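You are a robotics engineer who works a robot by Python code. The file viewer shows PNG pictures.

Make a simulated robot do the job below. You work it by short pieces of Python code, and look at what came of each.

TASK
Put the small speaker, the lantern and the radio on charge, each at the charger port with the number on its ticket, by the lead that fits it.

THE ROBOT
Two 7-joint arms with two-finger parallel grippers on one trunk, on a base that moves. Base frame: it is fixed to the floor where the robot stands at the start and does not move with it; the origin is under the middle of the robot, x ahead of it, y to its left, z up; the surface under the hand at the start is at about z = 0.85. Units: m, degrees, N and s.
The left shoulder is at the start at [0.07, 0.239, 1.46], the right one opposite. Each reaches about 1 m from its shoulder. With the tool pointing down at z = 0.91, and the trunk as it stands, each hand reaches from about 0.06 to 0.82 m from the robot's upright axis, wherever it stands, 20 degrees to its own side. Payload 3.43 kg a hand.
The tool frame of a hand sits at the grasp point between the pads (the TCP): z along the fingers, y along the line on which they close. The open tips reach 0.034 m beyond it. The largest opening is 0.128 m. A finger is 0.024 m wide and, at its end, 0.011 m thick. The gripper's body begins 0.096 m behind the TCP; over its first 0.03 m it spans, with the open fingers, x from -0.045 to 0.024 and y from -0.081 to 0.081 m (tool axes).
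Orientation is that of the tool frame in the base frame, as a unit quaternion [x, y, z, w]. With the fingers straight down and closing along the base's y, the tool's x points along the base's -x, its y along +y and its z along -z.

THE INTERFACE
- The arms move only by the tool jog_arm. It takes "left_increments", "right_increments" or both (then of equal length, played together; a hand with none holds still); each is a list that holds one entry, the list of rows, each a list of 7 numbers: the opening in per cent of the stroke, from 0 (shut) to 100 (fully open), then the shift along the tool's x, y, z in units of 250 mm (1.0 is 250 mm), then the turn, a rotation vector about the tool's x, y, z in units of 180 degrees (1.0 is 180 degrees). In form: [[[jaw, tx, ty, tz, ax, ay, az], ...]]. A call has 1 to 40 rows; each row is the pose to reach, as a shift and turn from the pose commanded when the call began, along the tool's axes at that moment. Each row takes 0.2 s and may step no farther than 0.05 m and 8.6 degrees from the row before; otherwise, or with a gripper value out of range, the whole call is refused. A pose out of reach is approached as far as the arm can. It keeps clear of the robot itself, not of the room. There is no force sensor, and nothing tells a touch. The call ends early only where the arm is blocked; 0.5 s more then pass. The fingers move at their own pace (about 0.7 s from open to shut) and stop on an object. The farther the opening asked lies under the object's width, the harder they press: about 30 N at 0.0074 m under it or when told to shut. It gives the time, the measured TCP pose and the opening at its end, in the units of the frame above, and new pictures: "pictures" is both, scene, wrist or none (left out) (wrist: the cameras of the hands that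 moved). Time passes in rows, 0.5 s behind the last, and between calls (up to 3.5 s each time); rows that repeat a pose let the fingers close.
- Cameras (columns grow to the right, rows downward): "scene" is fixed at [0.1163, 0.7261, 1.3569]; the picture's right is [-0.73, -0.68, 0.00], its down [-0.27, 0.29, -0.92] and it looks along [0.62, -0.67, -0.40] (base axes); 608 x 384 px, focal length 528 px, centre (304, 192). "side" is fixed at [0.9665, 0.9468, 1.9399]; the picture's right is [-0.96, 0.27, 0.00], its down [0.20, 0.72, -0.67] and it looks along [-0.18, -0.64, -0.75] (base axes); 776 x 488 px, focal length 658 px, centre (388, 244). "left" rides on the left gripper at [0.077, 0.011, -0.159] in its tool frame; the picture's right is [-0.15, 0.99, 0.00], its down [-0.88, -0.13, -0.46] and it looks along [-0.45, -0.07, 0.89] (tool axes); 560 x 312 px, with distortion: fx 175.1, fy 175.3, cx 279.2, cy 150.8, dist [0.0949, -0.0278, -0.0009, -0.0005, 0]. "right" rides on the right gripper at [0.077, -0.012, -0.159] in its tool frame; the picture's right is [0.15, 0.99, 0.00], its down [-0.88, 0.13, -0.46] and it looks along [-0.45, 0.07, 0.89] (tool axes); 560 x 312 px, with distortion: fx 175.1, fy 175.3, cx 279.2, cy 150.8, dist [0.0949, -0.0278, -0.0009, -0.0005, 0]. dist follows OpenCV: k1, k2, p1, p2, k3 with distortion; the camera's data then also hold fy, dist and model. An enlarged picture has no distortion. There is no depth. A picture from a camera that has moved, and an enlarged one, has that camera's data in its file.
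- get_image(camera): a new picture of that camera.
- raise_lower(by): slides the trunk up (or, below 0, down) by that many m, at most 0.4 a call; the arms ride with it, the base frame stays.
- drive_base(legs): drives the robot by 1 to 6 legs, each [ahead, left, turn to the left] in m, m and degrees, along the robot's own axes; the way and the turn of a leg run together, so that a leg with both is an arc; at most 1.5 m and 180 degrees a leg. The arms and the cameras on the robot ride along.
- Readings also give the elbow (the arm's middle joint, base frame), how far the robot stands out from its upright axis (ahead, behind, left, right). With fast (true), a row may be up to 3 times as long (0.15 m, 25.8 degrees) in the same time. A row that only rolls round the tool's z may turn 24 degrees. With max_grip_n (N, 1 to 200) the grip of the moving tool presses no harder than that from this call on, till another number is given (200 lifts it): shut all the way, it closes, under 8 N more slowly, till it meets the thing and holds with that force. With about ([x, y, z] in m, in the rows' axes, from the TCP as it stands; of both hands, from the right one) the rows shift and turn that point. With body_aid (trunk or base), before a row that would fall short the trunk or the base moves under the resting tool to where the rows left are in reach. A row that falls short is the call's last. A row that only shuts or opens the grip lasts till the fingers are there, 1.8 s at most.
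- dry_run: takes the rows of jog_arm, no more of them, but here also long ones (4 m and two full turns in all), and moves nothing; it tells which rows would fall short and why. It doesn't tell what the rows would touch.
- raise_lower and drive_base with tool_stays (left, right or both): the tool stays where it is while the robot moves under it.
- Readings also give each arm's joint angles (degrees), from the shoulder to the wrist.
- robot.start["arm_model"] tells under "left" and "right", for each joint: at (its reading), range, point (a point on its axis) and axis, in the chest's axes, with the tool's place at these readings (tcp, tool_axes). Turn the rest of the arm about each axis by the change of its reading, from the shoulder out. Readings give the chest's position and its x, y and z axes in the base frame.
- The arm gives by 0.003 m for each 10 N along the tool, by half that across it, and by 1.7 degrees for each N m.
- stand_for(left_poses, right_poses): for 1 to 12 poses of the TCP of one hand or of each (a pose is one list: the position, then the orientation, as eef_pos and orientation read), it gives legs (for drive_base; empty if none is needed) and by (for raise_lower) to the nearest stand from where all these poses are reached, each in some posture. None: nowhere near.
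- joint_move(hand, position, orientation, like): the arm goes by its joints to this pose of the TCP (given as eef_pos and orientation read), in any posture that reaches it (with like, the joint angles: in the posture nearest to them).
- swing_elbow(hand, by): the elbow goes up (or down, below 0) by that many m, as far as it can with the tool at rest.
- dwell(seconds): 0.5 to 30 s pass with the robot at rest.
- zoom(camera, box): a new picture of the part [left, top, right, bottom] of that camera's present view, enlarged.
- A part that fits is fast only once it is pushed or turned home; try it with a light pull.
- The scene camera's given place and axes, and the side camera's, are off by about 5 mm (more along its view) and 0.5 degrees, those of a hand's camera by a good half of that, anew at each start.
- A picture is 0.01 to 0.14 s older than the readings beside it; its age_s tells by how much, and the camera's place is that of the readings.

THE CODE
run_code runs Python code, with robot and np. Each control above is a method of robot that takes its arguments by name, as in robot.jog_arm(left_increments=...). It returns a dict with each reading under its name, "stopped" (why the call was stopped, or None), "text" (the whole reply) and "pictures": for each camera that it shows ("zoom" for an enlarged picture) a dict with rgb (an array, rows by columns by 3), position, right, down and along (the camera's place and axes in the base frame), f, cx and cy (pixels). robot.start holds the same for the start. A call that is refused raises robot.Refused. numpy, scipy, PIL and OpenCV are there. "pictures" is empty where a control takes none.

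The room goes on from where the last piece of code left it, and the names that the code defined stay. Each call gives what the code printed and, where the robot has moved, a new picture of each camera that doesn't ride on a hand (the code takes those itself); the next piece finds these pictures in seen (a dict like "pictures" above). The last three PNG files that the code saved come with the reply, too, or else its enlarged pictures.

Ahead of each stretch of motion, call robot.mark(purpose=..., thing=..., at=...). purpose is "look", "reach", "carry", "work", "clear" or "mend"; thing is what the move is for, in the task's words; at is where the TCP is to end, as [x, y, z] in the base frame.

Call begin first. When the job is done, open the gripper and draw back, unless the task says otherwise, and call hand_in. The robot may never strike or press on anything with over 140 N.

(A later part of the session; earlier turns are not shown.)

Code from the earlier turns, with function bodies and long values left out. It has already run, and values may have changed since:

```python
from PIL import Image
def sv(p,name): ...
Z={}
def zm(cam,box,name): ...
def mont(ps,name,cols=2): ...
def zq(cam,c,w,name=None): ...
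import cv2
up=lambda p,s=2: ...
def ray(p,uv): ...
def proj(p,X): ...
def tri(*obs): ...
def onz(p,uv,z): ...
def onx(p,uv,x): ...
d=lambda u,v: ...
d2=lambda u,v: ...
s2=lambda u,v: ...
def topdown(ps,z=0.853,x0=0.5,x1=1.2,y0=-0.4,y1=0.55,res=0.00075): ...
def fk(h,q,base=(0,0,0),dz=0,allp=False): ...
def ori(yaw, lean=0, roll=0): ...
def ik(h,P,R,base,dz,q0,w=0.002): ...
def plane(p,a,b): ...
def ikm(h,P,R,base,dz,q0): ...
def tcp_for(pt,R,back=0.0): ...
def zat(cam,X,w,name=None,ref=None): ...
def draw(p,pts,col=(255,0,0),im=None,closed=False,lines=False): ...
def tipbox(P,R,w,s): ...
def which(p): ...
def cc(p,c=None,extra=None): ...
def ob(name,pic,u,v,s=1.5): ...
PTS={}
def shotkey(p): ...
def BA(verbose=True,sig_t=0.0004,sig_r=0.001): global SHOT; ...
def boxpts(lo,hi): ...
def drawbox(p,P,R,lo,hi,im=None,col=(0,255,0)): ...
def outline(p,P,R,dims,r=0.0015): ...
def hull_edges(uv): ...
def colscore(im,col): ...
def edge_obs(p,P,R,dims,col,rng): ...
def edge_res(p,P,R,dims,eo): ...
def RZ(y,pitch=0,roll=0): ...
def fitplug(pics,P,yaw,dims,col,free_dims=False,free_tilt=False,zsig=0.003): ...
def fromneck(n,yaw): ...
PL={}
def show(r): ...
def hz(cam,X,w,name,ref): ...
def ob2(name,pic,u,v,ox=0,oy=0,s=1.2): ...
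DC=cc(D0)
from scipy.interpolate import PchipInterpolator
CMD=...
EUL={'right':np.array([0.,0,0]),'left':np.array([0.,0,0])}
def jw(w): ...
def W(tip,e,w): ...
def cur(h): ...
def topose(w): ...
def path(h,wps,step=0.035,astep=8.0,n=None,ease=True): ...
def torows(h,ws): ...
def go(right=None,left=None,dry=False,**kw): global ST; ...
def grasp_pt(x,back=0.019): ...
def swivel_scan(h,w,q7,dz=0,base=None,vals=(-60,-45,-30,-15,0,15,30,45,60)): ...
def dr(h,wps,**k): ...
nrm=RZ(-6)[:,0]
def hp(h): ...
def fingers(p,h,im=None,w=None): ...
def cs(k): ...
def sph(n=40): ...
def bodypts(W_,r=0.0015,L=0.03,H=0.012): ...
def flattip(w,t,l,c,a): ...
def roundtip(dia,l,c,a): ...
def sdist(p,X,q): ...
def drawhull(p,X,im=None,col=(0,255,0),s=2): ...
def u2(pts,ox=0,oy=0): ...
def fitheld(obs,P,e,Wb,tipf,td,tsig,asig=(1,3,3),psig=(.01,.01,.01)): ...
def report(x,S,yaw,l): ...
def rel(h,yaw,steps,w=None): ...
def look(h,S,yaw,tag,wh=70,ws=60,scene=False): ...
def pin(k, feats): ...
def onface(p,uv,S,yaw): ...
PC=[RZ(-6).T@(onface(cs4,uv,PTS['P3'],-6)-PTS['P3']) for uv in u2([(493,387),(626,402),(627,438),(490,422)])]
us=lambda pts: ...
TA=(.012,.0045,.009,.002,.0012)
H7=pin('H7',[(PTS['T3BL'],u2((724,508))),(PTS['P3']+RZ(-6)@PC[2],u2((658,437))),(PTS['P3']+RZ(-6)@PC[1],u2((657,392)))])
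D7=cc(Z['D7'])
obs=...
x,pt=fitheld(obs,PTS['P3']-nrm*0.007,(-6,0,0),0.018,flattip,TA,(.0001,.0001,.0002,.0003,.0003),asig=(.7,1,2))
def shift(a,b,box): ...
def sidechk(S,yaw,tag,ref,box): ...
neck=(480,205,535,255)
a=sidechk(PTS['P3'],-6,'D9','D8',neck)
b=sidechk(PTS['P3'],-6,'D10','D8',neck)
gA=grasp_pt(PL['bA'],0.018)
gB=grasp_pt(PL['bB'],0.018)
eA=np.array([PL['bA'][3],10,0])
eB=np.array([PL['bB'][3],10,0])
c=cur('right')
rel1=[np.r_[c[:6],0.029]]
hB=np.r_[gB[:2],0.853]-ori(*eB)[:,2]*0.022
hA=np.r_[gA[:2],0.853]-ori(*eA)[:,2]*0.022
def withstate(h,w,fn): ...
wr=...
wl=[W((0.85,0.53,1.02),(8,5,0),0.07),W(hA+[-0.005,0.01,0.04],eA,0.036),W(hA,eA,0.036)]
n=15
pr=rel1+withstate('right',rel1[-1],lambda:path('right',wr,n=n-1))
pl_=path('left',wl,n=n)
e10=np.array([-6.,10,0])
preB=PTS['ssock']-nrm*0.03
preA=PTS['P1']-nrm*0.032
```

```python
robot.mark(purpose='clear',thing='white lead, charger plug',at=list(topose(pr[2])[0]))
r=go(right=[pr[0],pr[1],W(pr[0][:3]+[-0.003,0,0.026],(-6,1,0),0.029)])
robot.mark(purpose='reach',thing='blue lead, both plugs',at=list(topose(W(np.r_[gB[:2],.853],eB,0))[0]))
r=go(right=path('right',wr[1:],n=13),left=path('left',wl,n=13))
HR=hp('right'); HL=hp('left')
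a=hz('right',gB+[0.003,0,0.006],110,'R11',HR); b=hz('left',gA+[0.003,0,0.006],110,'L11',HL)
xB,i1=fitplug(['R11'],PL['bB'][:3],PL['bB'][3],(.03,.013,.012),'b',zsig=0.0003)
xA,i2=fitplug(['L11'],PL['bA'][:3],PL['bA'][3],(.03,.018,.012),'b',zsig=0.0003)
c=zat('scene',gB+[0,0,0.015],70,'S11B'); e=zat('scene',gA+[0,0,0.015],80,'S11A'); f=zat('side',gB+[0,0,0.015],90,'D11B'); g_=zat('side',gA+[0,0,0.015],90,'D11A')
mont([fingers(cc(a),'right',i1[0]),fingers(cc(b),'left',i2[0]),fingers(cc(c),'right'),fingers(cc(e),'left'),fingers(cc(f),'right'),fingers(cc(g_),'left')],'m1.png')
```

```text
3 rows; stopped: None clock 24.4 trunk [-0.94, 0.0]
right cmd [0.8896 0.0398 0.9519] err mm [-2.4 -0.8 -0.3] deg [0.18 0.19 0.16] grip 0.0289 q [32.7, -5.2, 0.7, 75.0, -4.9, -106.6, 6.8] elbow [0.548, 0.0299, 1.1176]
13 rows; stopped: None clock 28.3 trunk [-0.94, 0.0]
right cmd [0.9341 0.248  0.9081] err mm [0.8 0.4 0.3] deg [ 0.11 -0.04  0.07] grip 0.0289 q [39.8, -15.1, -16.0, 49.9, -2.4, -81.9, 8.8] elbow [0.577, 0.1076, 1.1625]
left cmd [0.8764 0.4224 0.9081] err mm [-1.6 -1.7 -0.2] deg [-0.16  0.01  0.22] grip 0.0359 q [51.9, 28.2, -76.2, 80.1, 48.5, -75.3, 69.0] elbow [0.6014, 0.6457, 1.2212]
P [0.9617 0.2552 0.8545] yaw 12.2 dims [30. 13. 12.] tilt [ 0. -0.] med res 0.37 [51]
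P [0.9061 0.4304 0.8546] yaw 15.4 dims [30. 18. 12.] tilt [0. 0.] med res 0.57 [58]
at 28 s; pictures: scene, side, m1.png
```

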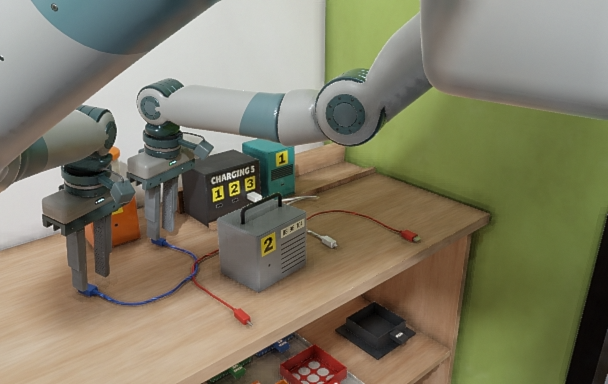

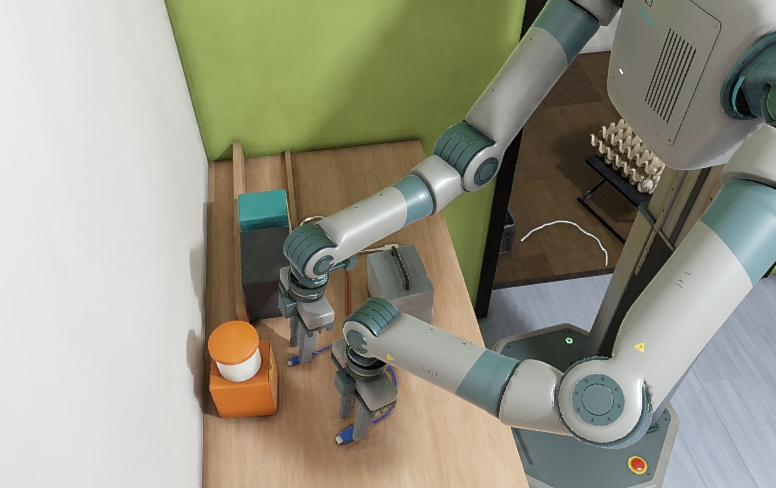

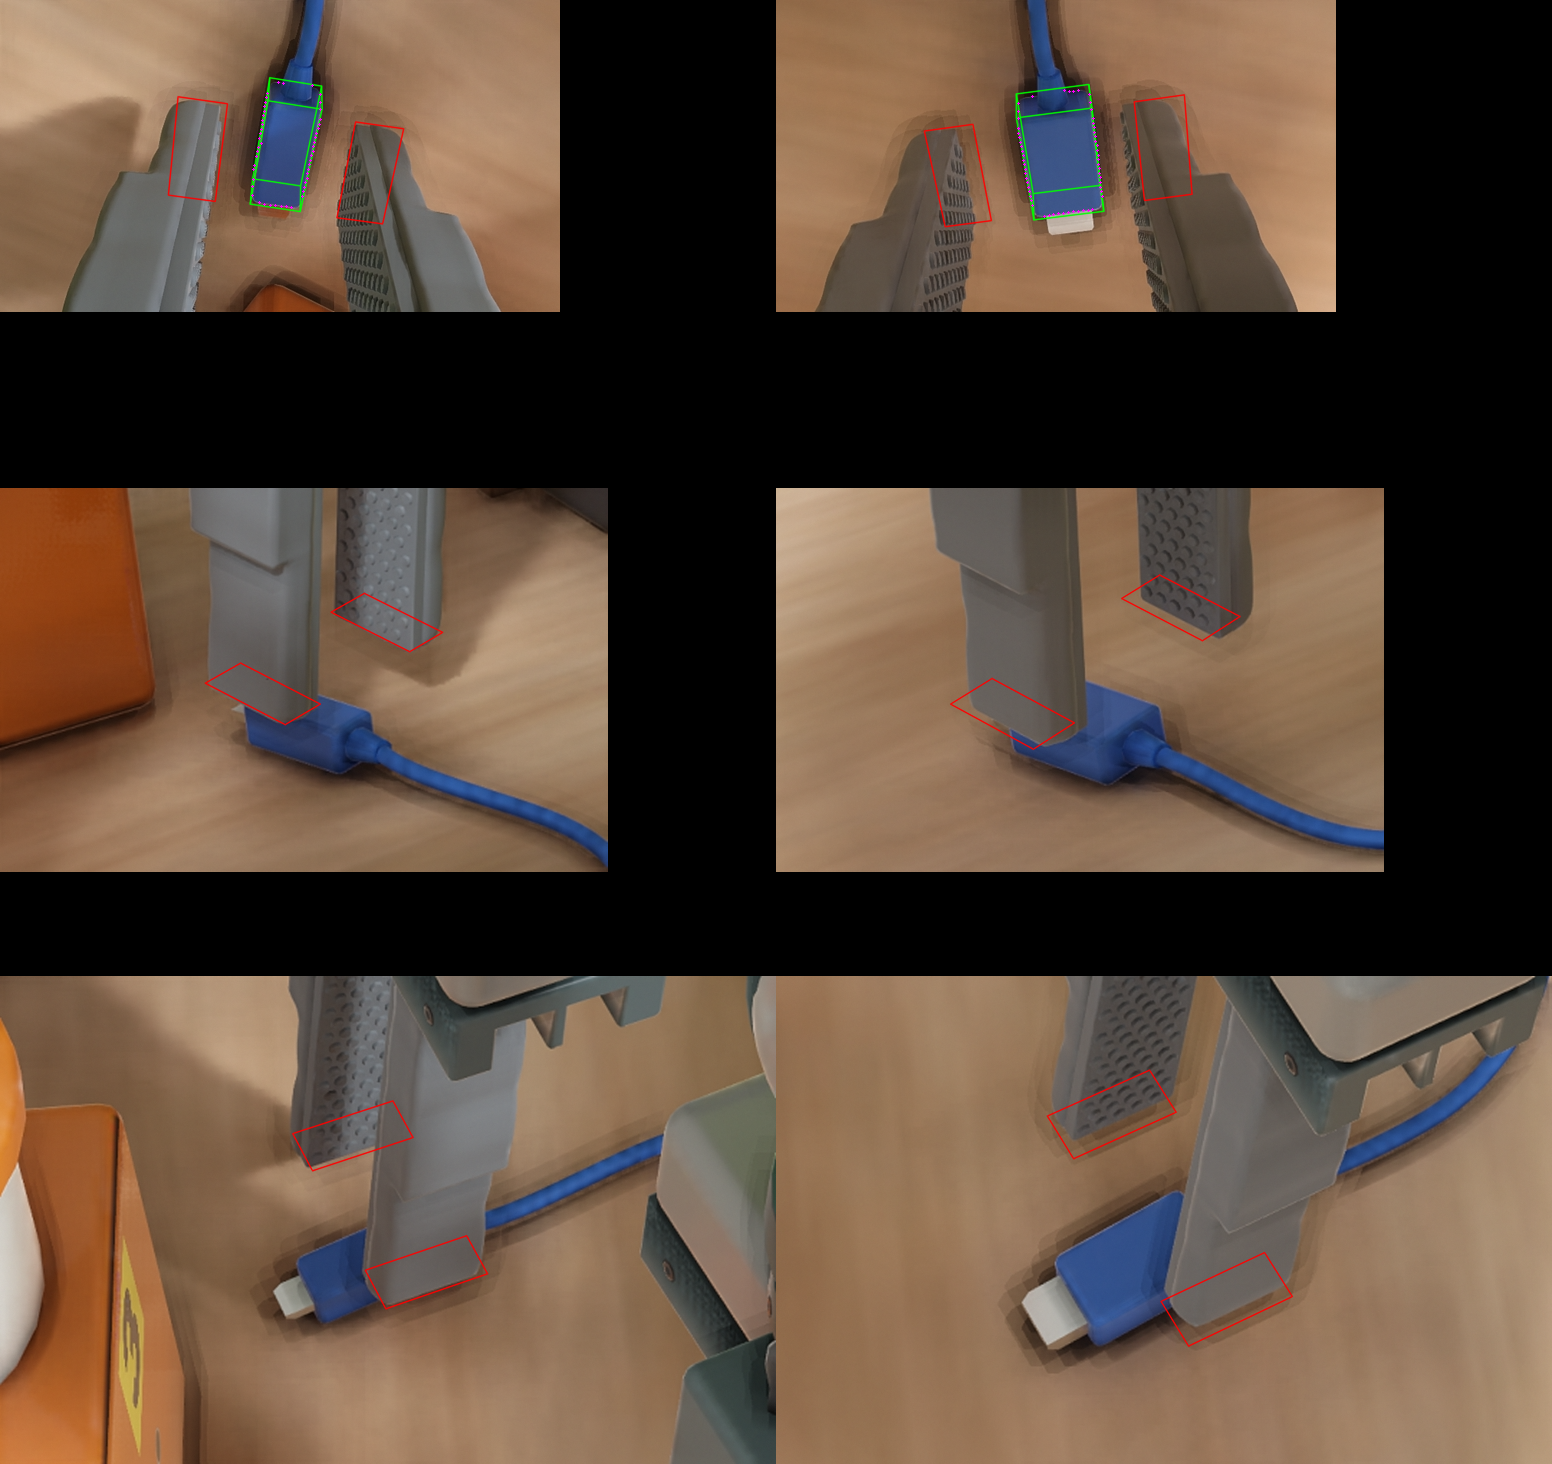

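```python
CMD['left'][0]=CMD['left'][0]+[-0.0015,-0.003,0.0005]
eB[0]=12.6; eA[0]=15.7
tB=np.r_[gB[:2]+[-0.0005,0],0.8524]; tA=np.r_[gA[:2]+[0.0003,0],0.8522]
r=go(right=path('right',[W(tB,eB,0.025)],n=3)+[W(tB,eB,0)],left=path('left',[W(tA,eA,0.03)],n=3)+[W(tA,eA,0)])
HR=hp('right'); HL=hp('left')
a=hz('right',gB+[0.006,0,0.003],94,'R12',HR); b=hz('left',gA+[0.006,0,0.003],94,'L12',HL)
c=zat('scene',gB+[0,0,0.01],70,'S12B'); e=zat('scene',gA+[0,0,0.01],80,'S12A'); f=zat('side',gB+[0,0,0.01],90,'D12B'); g_=zat('side',gA+[0,0,0.01],90,'D12A')
mont([a,b,fingers(cc(c),'right'),fingers(cc(e),'left'),fingers(cc(f),'right'),fingers(cc(g_),'left')],'m1.png')
```

```text
4 rows; stopped: None clock 29.8 trunk [-0.94, 0.0]
right cmd [0.9374 0.2489 0.8859] err mm [1.3 1.8 0.7] deg [ 0.16 -0.03  0.09] grip 0.0118 q [41.0, -15.3, -15.7, 44.0, -2.4, -76.9, 9.6] elbow [0.582, 0.1126, 1.171]
left cmd [0.8803 0.4235 0.8857] err mm [ 0.7  2.8 -0.4] deg [ 0.01 -0.07  0.1 ] grip 0.0167 q [51.4, 27.3, -77.4, 76.0, 48.4, -72.0, 67.1] elbow [0.6001, 0.6397, 1.2194]
at 30 s; pictures: scene, side, m1.png
```

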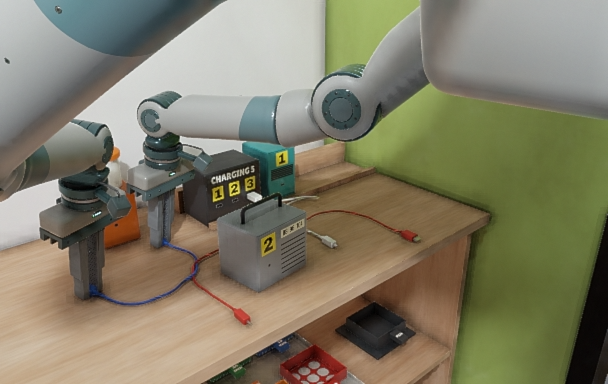

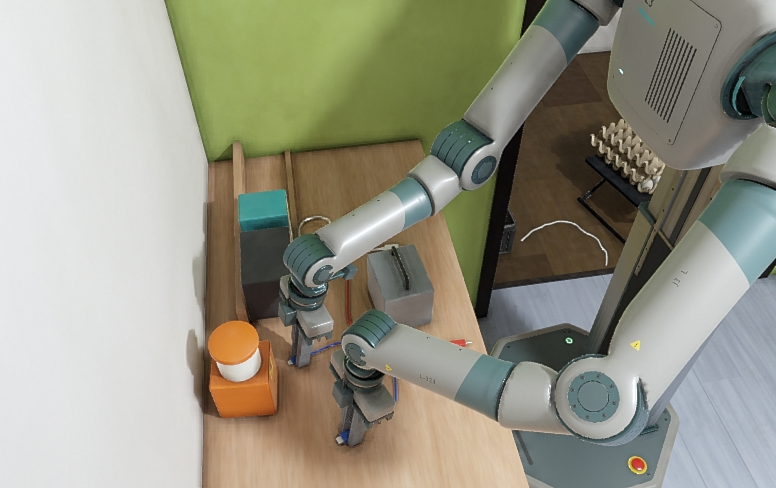

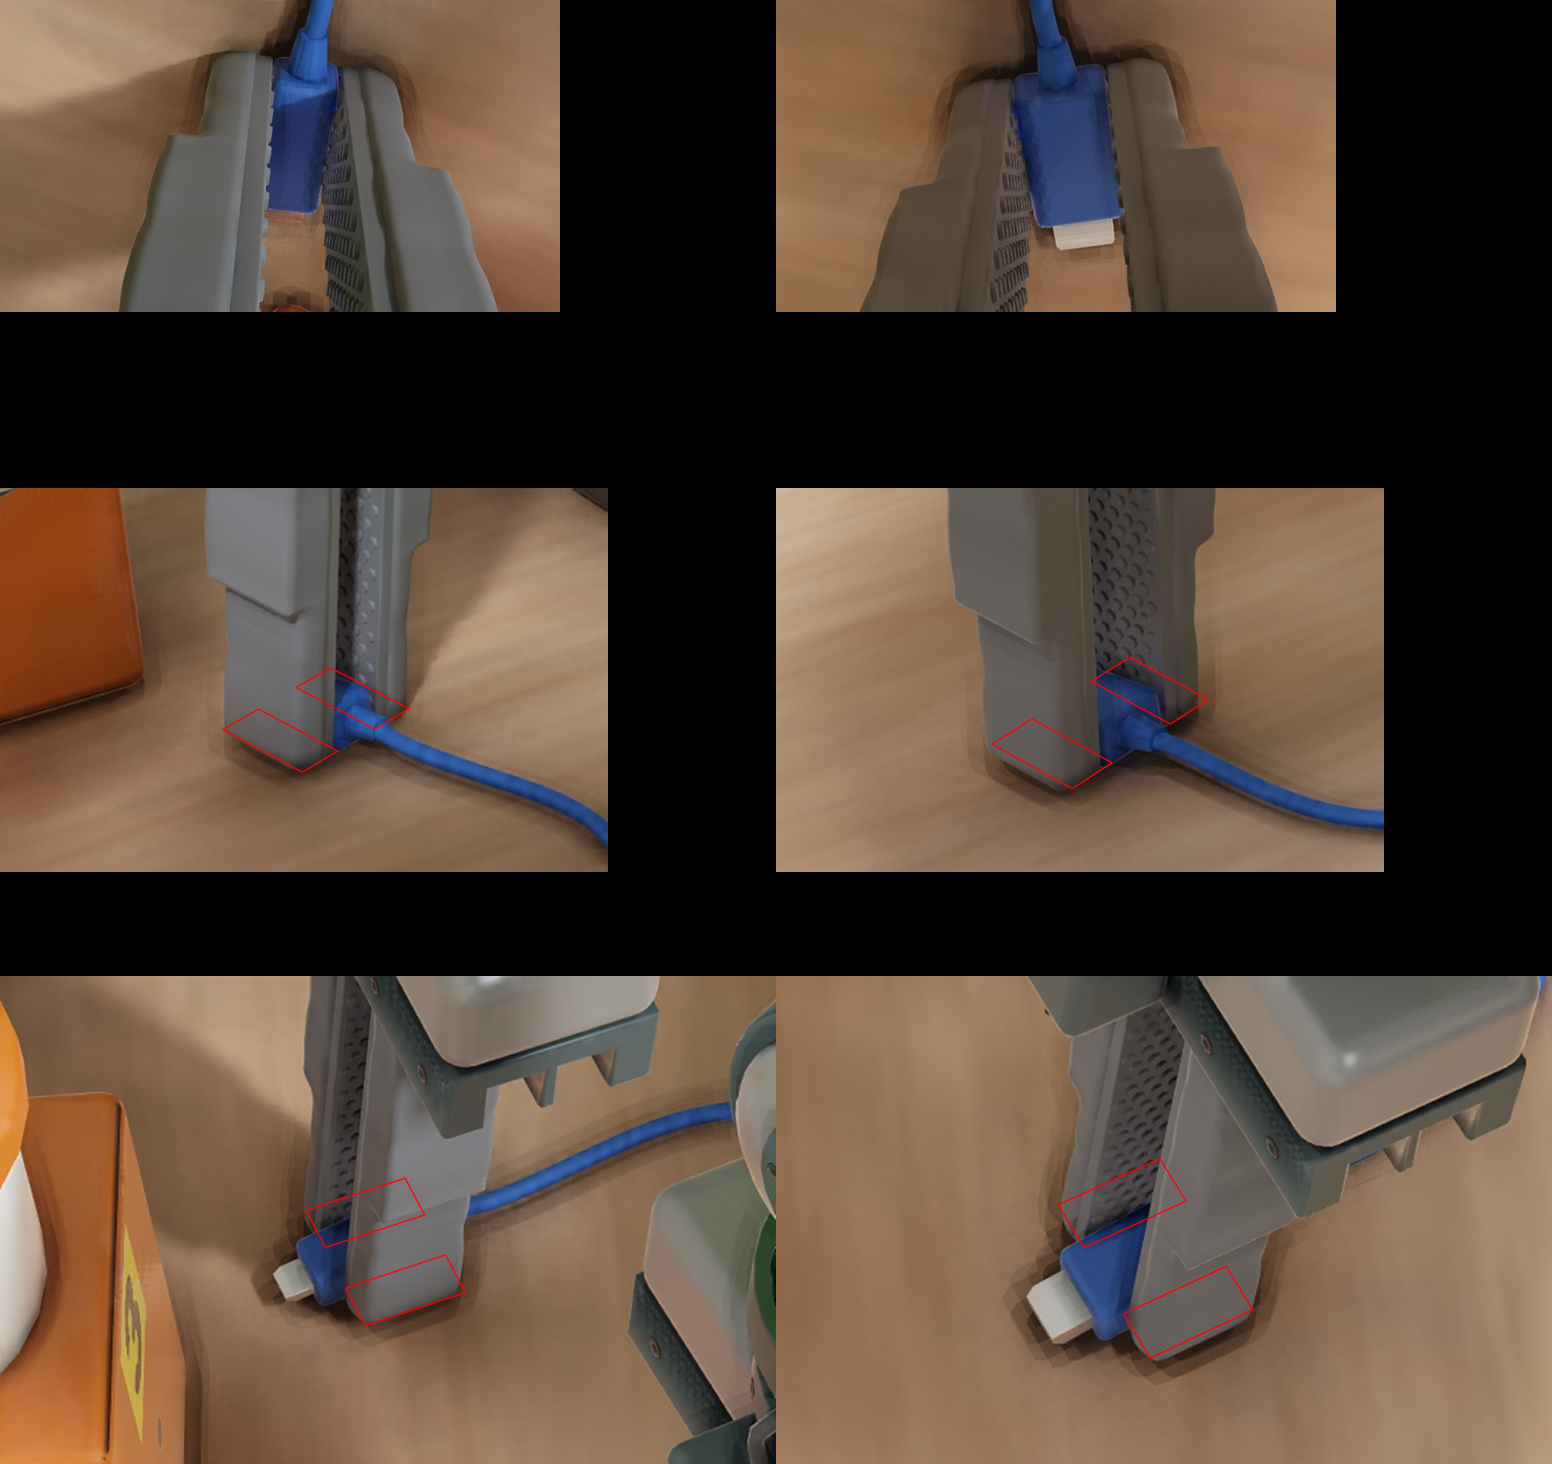

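```python
def path2(wr,wl,step=0.025,astep=7.):
    A=np.array([cur('right')]+list(wr)); B=np.array([cur('left')]+list(wl))
    def cost(a): return np.maximum(np.linalg.norm(np.diff(np.array([topose(w)[0] for w in a]),axis=0),axis=1)/step,np.linalg.norm(np.diff(a[:,3:6],axis=0),axis=1)/astep)
    t=np.r_[0,np.cumsum(np.maximum(np.maximum(cost(A),cost(B)),.3))]; fa=PchipInterpolator(t,A); fb=PchipInterpolator(t,B)
    tt=np.linspace(0,t[-1],500); s=np.r_[0,np.cumsum(np.maximum(cost(fa(tt)),cost(fb(tt)))+1e-6)]
    M=int(np.ceil(s[-1]))+1; wt=np.ones(M); wt[0]=.6; wt[-1]=.45; u=np.interp(np.cumsum(wt)/wt.sum()*s[-1],s,tt)
    return list(fa(u)),list(fb(u))
preB=PTS['ssock']-nrm*0.033; preB[2]=0.8918; preA=PTS['P1']-nrm*0.032; preA[2]=0.8918
wr=[W(tB+[-0.012,-0.005,0.025],(12,10,0),0),W((0.865,0.18,0.905),(4,10,0),0),W((0.835,0.05,0.922),(-3,10,0),0),W((0.843,-0.035,0.908),(-6,10,0),0),W(preB,e10,0)]
wl=[W(tA+[-0.004,-0.005,0.025],(15,10,0),0),W((0.858,0.36,0.89),(6,10,0),0),W((0.85,0.228,0.895),(-2,10,0),0),W((0.862,0.138,0.894),(-6,10,0),0),W(preA,e10,0)]
pr,pl_=path2(wr,wl,step=0.022)
print(min(np.linalg.norm(a[:3]-b[:3]) for a,b in zip(pr,pl_)))
r=go(right=pr,left=pl_,dry=True)
if 'every row' in r['text']:
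    robot.mark(purpose='carry',thing='blue lead, plugs to port 1 and the speaker',at=list(topose(W(PTS['P1']-nrm*0.018,e10,0))[0]))
    r=go(right=pr,left=pl_)
    HL=look('left',PTS['P1'],-6,'13',scene=True)
    a=zat('side',(0.8,0.1,0.86),260,'tmp'); b=zat('scene',(0.8,0.15,0.86),240,'tmp2'); HR=hp('right')
    mont([a,b,HL,HR],'m2.png')
```

```text
0.16963464465408035
19 rows: every row is in reach
19 rows; stopped: None clock 35.0 trunk [-0.94, 0.0]
right cmd [ 0.8649 -0.0474  0.9253] err mm [ 1.   0.8 -2.1] deg [-0.07 -0.22  0.13] grip 0.0118 q [23.3, 4.8, -1.2, 85.7, 3.9, -98.5, 6.6] elbow [0.488, -0.0445, 1.0775]
left cmd [0.8832 0.1212 0.9253] err mm [2.3 1.5 0. ] deg [0.16 0.11 0.26] grip 0.0167 q [57.6, -5.7, -81.4, 53.2, 48.7, -74.0, 55.4] elbow [0.6472, 0.3938, 1.2362]
at 35 s; pictures: scene, side, m1.png, m2.png
```

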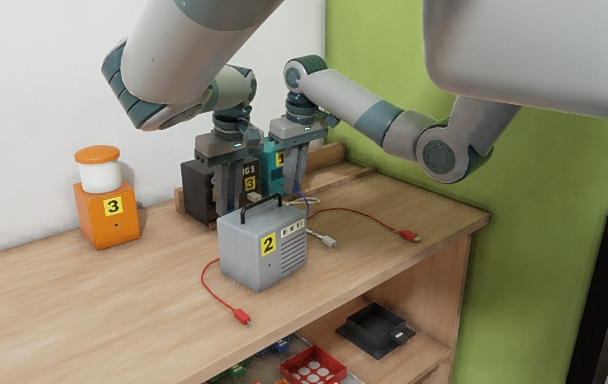

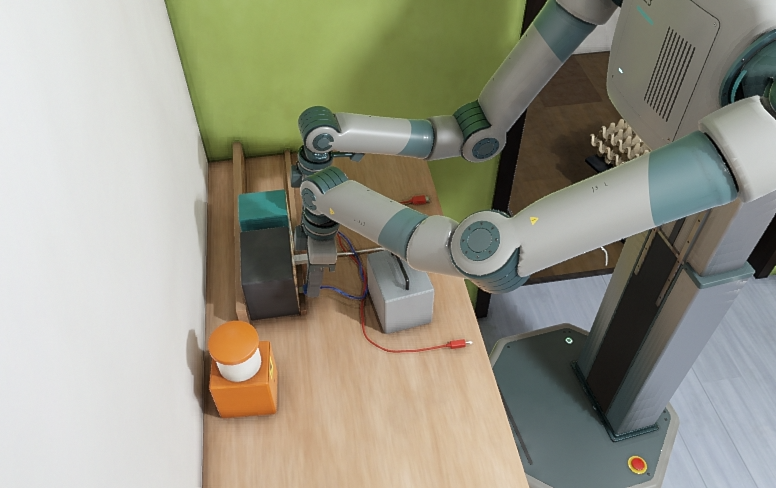

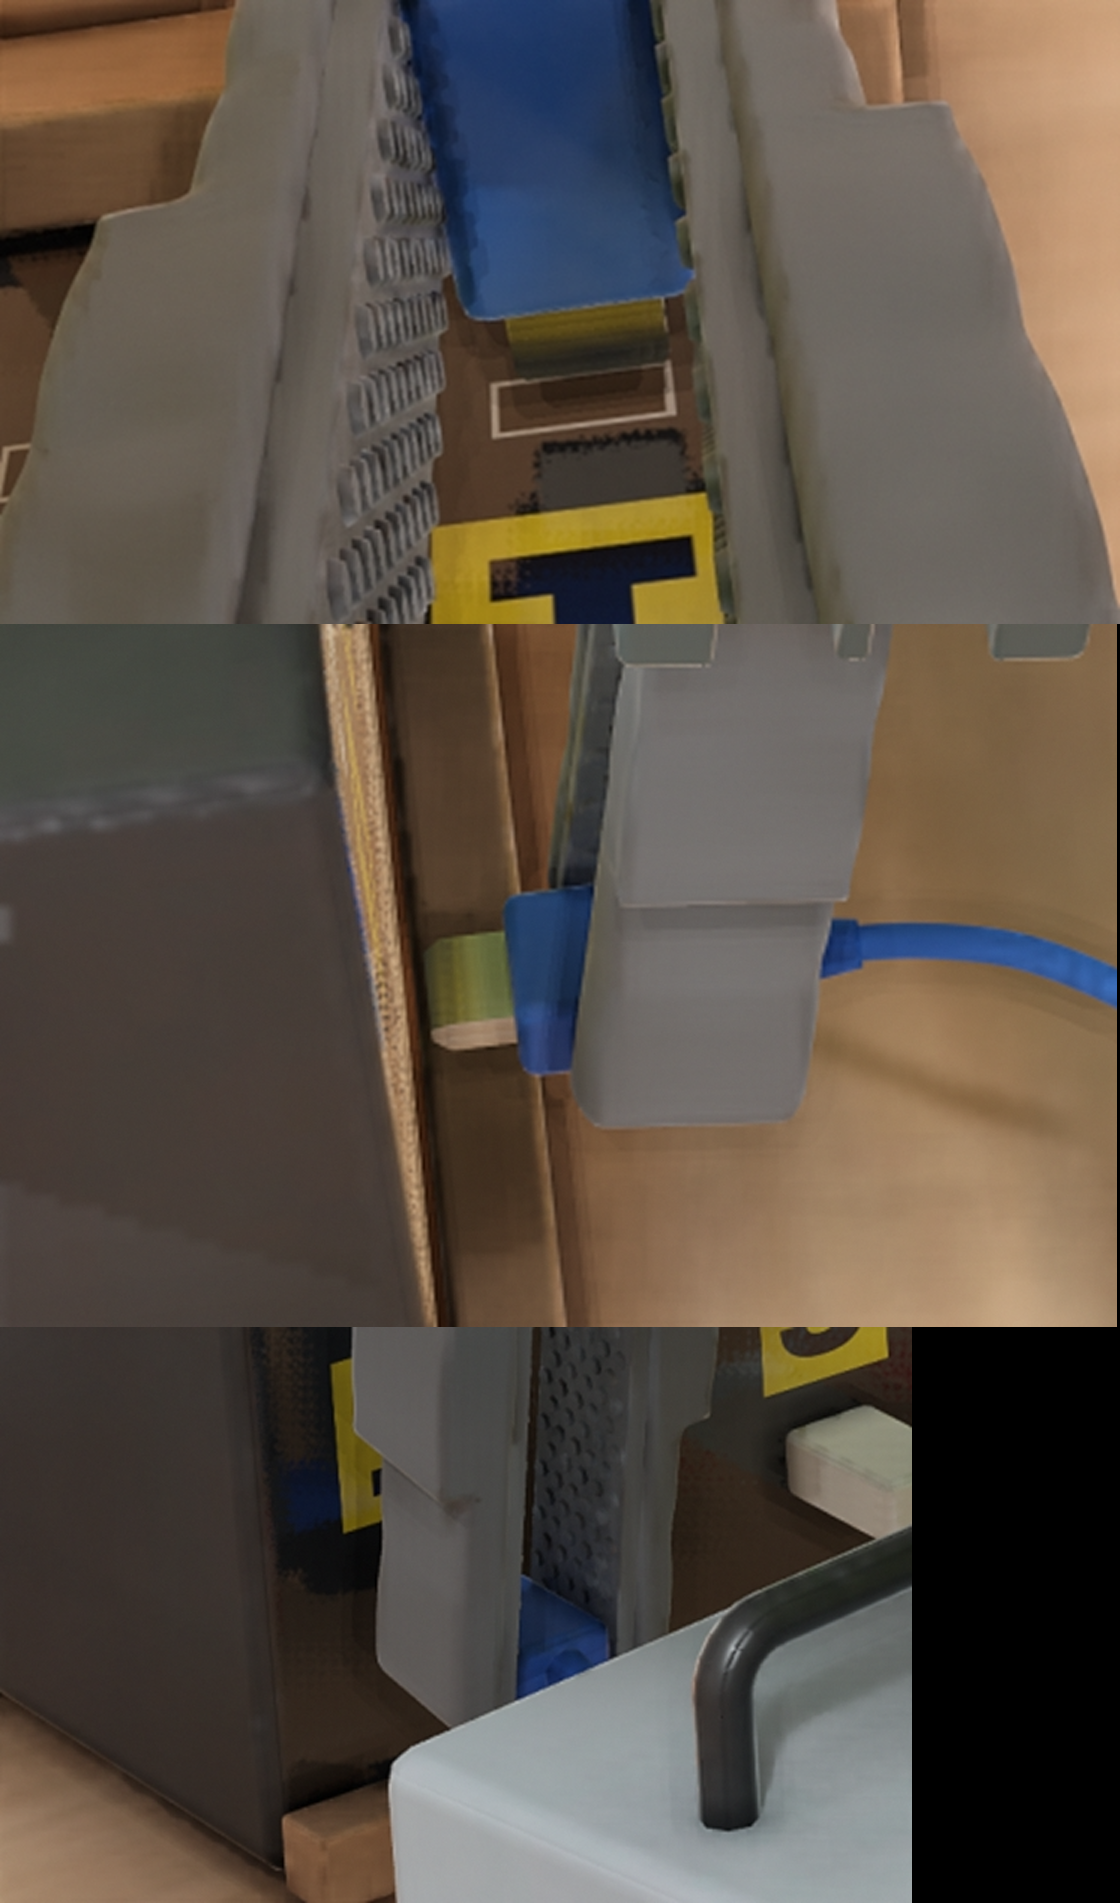

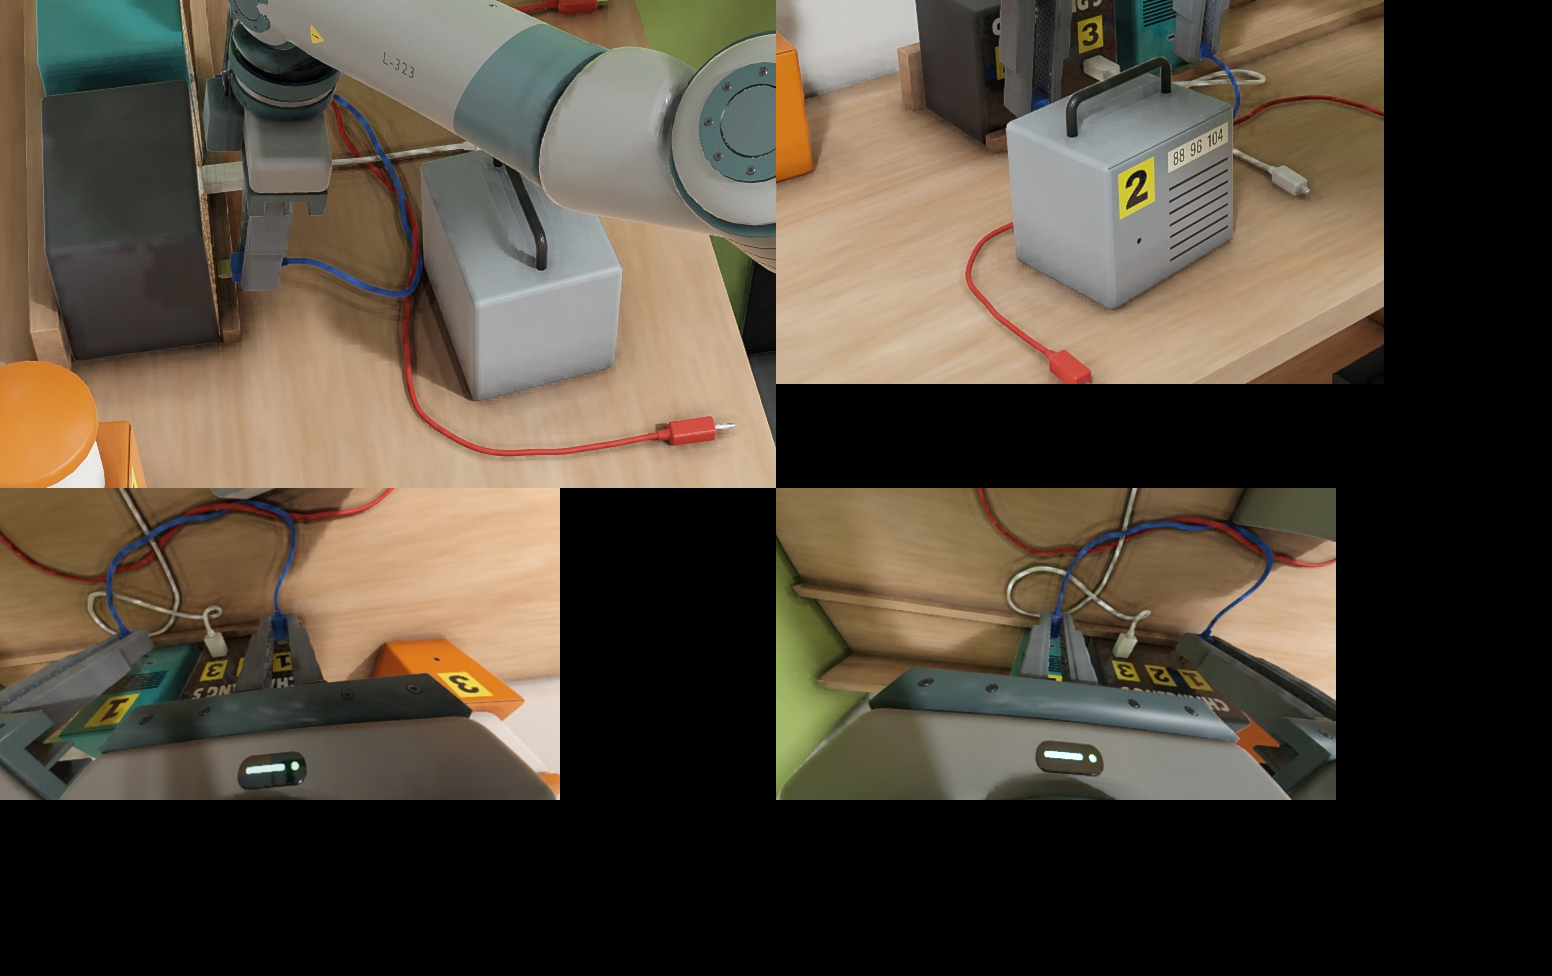

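```python
PCs=[np.array([0,sy*0.00731,sz*0.00364]) for sy,sz in((-1,-1),(1,-1),(1,1),(-1,1))]
def portf(P,uvs): return [(PTS[P]+RZ(-6)@c_,u2(uv)) for c_,uv in zip(PCs,uvs) if uv is not None]
H=pin('H13',portf('P1',[(490,384),(671,360),(676,415),(493,439)]))
D=cc(Z['D13'])
obs=[(H,'b',u2([(490,320),(660,298),(452,275),(457,295)])),(H,'t',u2([(506,328),(511,358),(663,305),(667,345),(530,376),(650,363)])),
(D,'t',us([(455,936),(495,932),(427,965),(431,1025),(465,1049),(508,1045)])),(D,'b',us([(525,893),(585,885),(504,920),(517,1030),(545,1074),(570,1071)]))]
x,pt=fitheld(obs,PTS['P1']-nrm*0.013,(-6,0,0),0.018,flattip,TA,(.0001,.0001,.0002,.0003,.0003),asig=(.7,1,2))
report(x,PTS['P1'],-6,x[8])
a=hz('right',PTS['ssock']-nrm*0.008,60,'H13r',HR); b=zat('scene',PTS['ssock']-nrm*0.015,50,'S13r'); c=hz('left',PTS['ssock']-nrm*0.012,70,'L13r',HL)
mont([up(a),up(b),up(c)],'m1.png',1)
```

```text
pin [-1.6  0.2  0.7  0.3  1.2 -0.3] res [-0.2 -1.   0.3 -0.8  1.   0.9 -1.   0.9]
front [0.9088 0.1198 0.895 ] ypr [-6.3 -0.7 -0.5] tip [11.98  4.49  9.09  2.16  1.77] sd mm [0.12 0.08 0.14] sd deg [0.5 0.8 1. ]
res mm [-0.45 -0.41 -0.09 -0.18 -0.12 -0.09  0.09  0.01 -0.14 -0.05  0.18  0.1   0.02  0.18 -0.14 -0.02 -0.16 -0.06  0.33  0.14 -0.5  -0.5 ]
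tip rel socket (along,left,up) mm [-3.23  1.2   0.42] front [-12.32   1.25   0.31]
at 35 s; pictures: none, as the robot has not moved
```

View /workdir/runs/start0/m1.png

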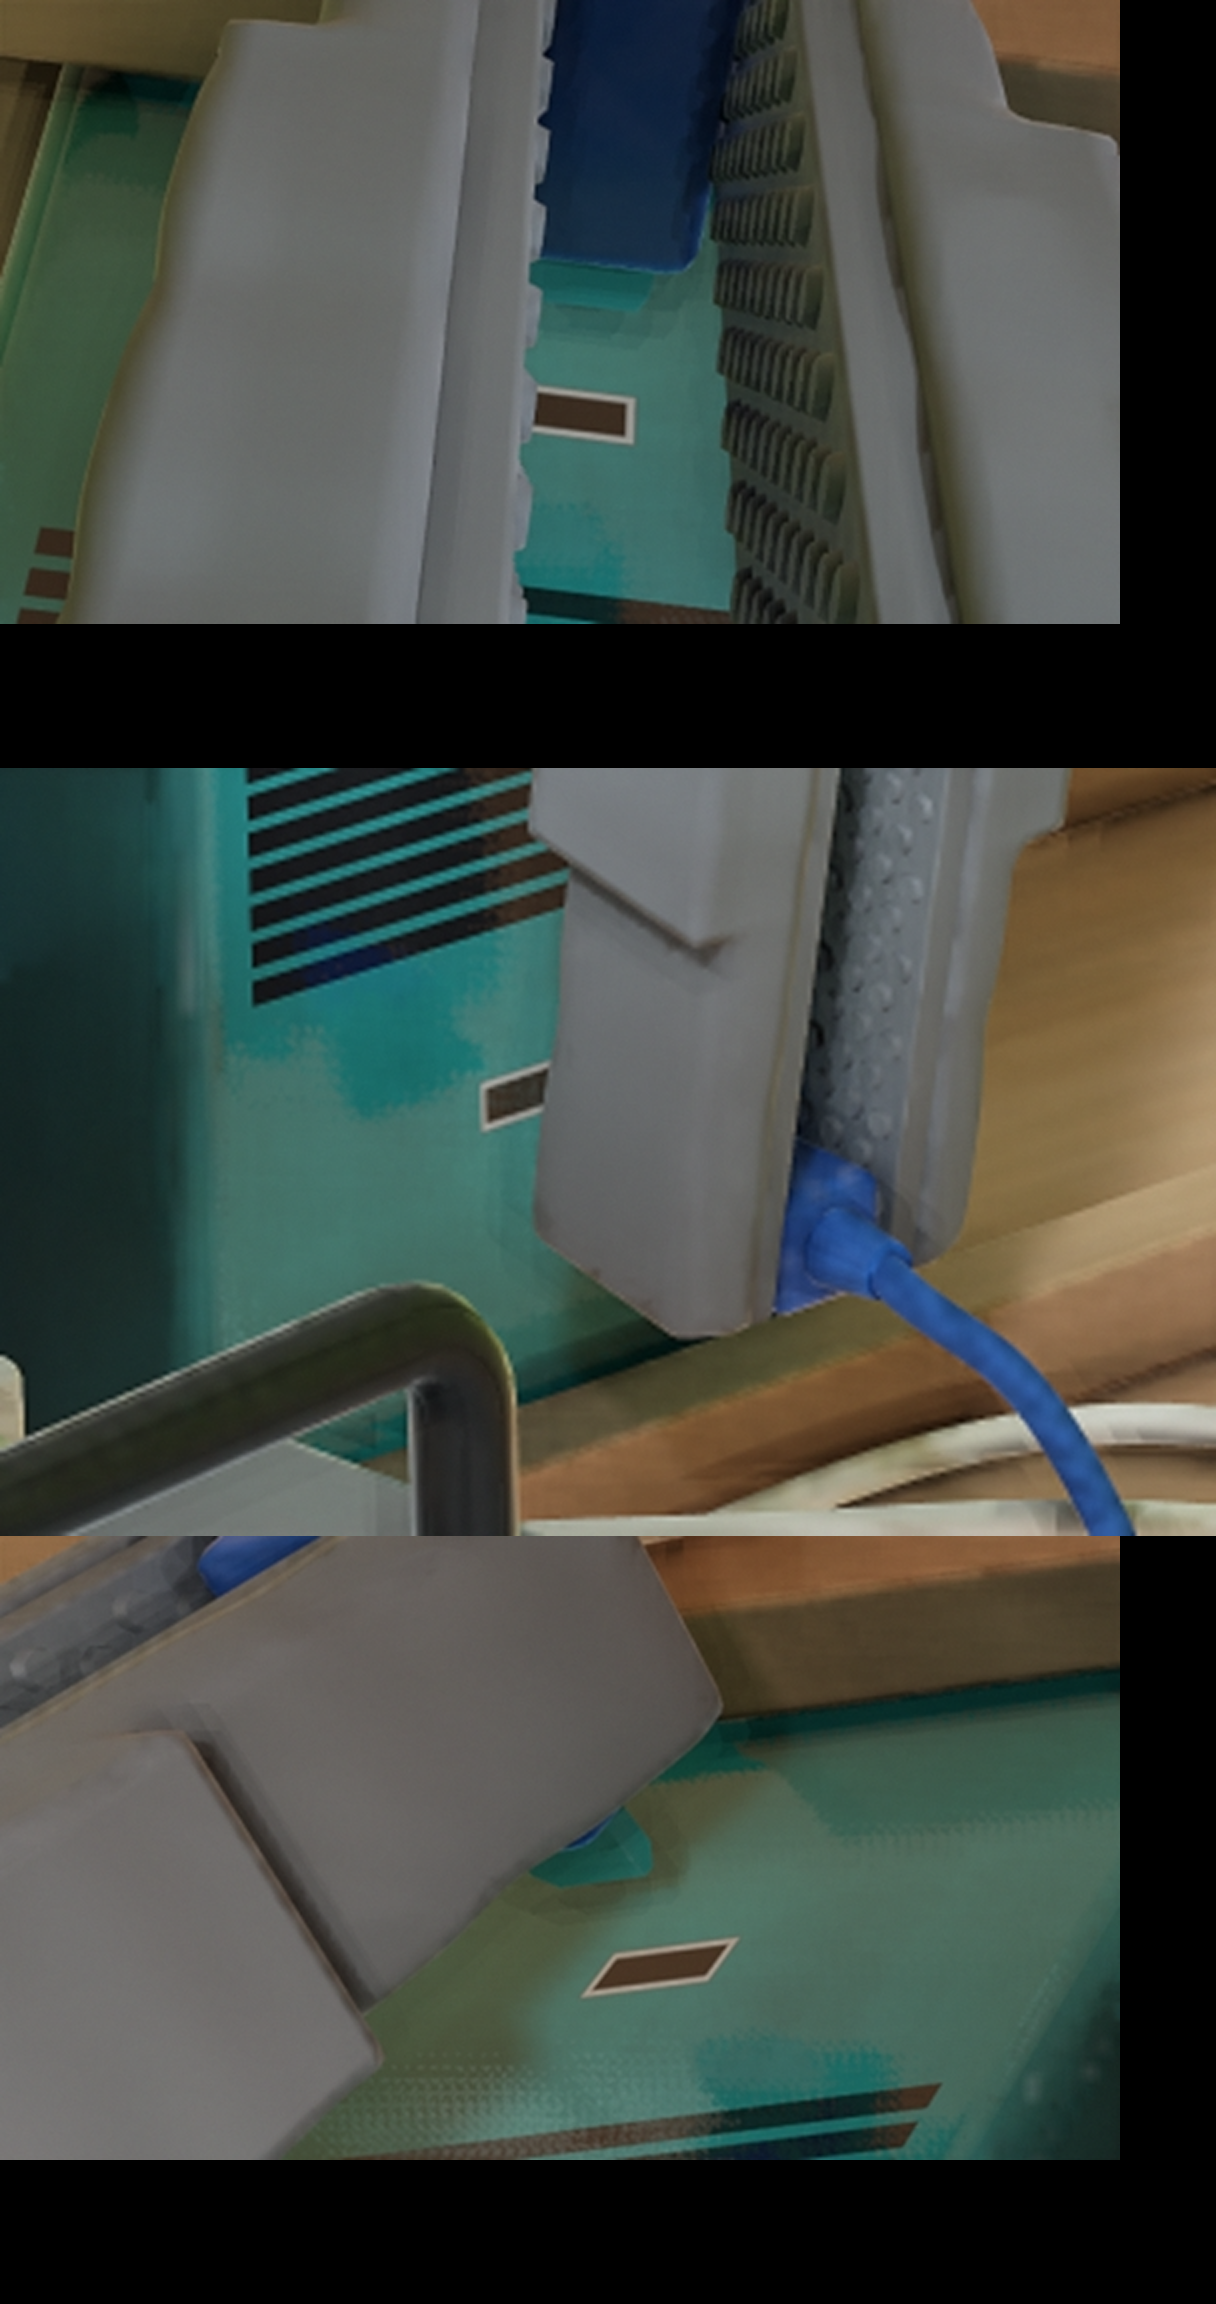

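```python
c4=cs('R4c'); SCn=[RZ(-6).T@(onface(c4,uv,PTS['ssock'],-6)-PTS['ssock']) for uv in u2([(657,793),(734,802),(725,818),(646,809)],oy=624)]
print(np.array(SCn)*1000)
hw=np.mean(np.abs(np.array(SCn)[:,1])); hh=np.mean(np.abs(np.array(SCn)[:,2]))
SCs=[PTS['ssock']+RZ(-6)@np.array([0,sy*hw,sz*hh]) for sy,sz in((-1,-1),(1,-1),(1,1),(-1,1))]
print('speaker yaw',np.degrees(np.arctan2(-(PTS['sgBL']-PTS['sgB'])[0],(PTS['sgBL']-PTS['sgB'])[1])),np.degrees(np.arctan2(-(PTS['sgTL']-PTS['sgT'])[0],(PTS['sgTL']-PTS['sgT'])[1])))
Hr=pin('H13r',[(SCs[1],u2((635,398))),(SCs[2],u2((634,445))),(PTS['sgB'],u2((39,527)))])
keep=SHOT[shotkey(Z['L13r'])].copy()
Hl=pin('L13r',[(X,u2(uv,oy=1536)) for X,uv in zip(SCs,[(616,1955),(739,1937),(710,1981),(582,1998)])]+[(PTS['sgBL'],u2((942,2083),oy=1536))])
Sr=cc(Z['S13r']); print(proj(Sr,SCs[1])*2+[.5,768.5],proj(Sr,SCs[2])*2+[.5,768.5])
obs=[(Hr,'b',u2([(560,261),(675,271),(700,225),(708,190)])),(Hr,'t',u2([(655,278),(648,297),(560,302),(630,310)])),
(Sr,'b',u2([(810,1143),(865,1168),(878,1190),(880,1215),(790,1312),(840,1293)],oy=768)),(Hl,'t',u2([(570,1887),(640,1879),(648,1845),(632,1820),(545,1880)],oy=1536))]
TC=(.0083,.0028,.0065,.0015,.0009)
x,pt=fitheld(obs,PTS['ssock']-nrm*0.015,(-6,0,0),0.013,flattip,TC,(.0003,.0003,.0007,.0005,.0003),asig=(.7,1,2))
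report(x,PTS['ssock'],-6,x[8])
ims=[]
for p in(Hr,Sr,Hl):
    im=drawhull(p,pt['b']); im=drawhull(p,pt['t'],im,(255,0,255)); ims.append(im[:620,300:1000])
mont(ims,'m2.png',2)
```

```text
[[-0.     -5.5518 -2.3363]
 [-0.      5.2816 -2.5013]
 [-0.      5.6518  2.1561]
 [ 0.     -5.2305  2.365 ]]
speaker yaw -5.895406199709097 -5.794410920972992
pin [ 0.1 -1.  -0.2 -1.1  0.1 -0.1] res [ 0.1  0.6 -0.3 -0.9  0.1  0.3]
pin [-1.3 -0.3  0.2 -1.6  0.5 -1.4] res [-1.1  0.2  0.9  1.   0.2 -0.3 -0.3 -0.5  0.2 -0.4]
[ 480.7052 1130.1406] [ 479.8677 1084.5262]
front [ 0.8878 -0.0493  0.8942] ypr [-6.7 -0.1  1.7] tip [8.44 2.51 6.89 1.93 0.98] sd mm [0.18 0.11 0.16] sd deg [0.4 0.4 1.1]
res mm [-0.   -0.48 -0.11 -0.08  0.27  0.07  0.   -0.07 -0.16 -0.1  -0.15  0.08 -0.03 -0.38  0.1   0.04 -0.18 -0.   -0.09]
tip rel socket (along,left,up) mm [-9.03  0.41 -0.61] front [-15.92   0.49  -0.61]
at 35 s; pictures: m2.png
```

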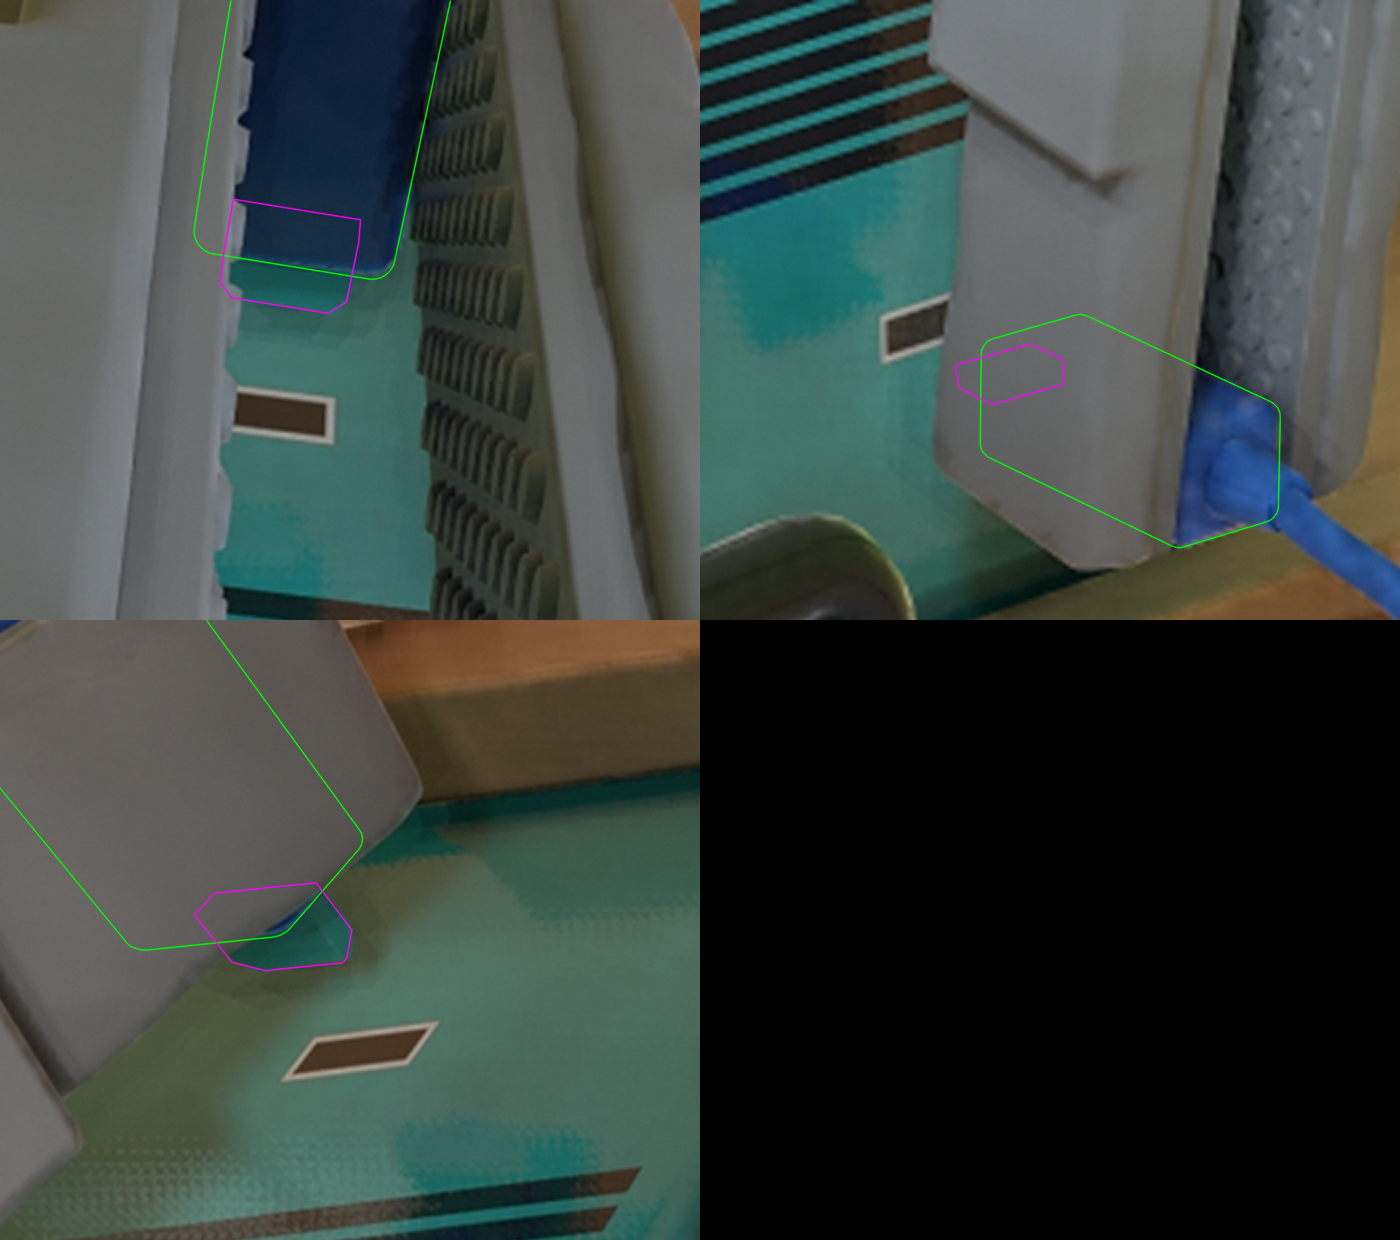

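```python
robot.mark(purpose='work',thing='blue lead, plugs into port 1 and the speaker',at=list(topose(W(PTS['P1']-nrm*0.018,e10,0))[0]))
r=go(left=rel('left',-6,[(1,-1.0,-0.3),(3,-1.0,-0.3),(5,-1.0,-0.3),(7,-1.0,-0.3)]),right=rel('right',-6,[(2,-0.3,0.6),(4,-0.3,0.6),(6,-0.3,0.6),(6.8,-0.3,0.6)]))
HL=look('left',PTS['P1'],-6,'14'); HR=hp('right')
a=hz('right',PTS['ssock']-nrm*0.004,60,'H14r',HR); b=zat('scene',PTS['ssock']-nrm*0.015,50,'S14r'); c=hz('left',PTS['ssock']-nrm*0.006,70,'L14r',HL)
Image.fromarray(np.vstack([up(a),up(c),up(b)[:624,:1120]])).save('m2.png')
```

```text
4 rows; stopped: None clock 36.3 trunk [-0.94, 0.0]
right cmd [ 0.8716 -0.0484  0.9259] err mm [ 0.3  0.6 -0.2] deg [ 0.17 -0.    0.15] grip 0.0118 q [24.3, 4.9, -1.2, 84.3, 4.0, -98.3, 6.5] elbow [0.4965, -0.0454, 1.0822]
left cmd [0.8901 0.1195 0.925 ] err mm [ 1.7  0.6 -1.2] deg [0.05 0.23 0.25] grip 0.0167 q [57.9, -6.6, -81.1, 50.9, 49.1, -73.4, 54.0] elbow [0.6497, 0.3904, 1.2373]
at 36 s; pictures: scene, side, m1.png, m2.png
```

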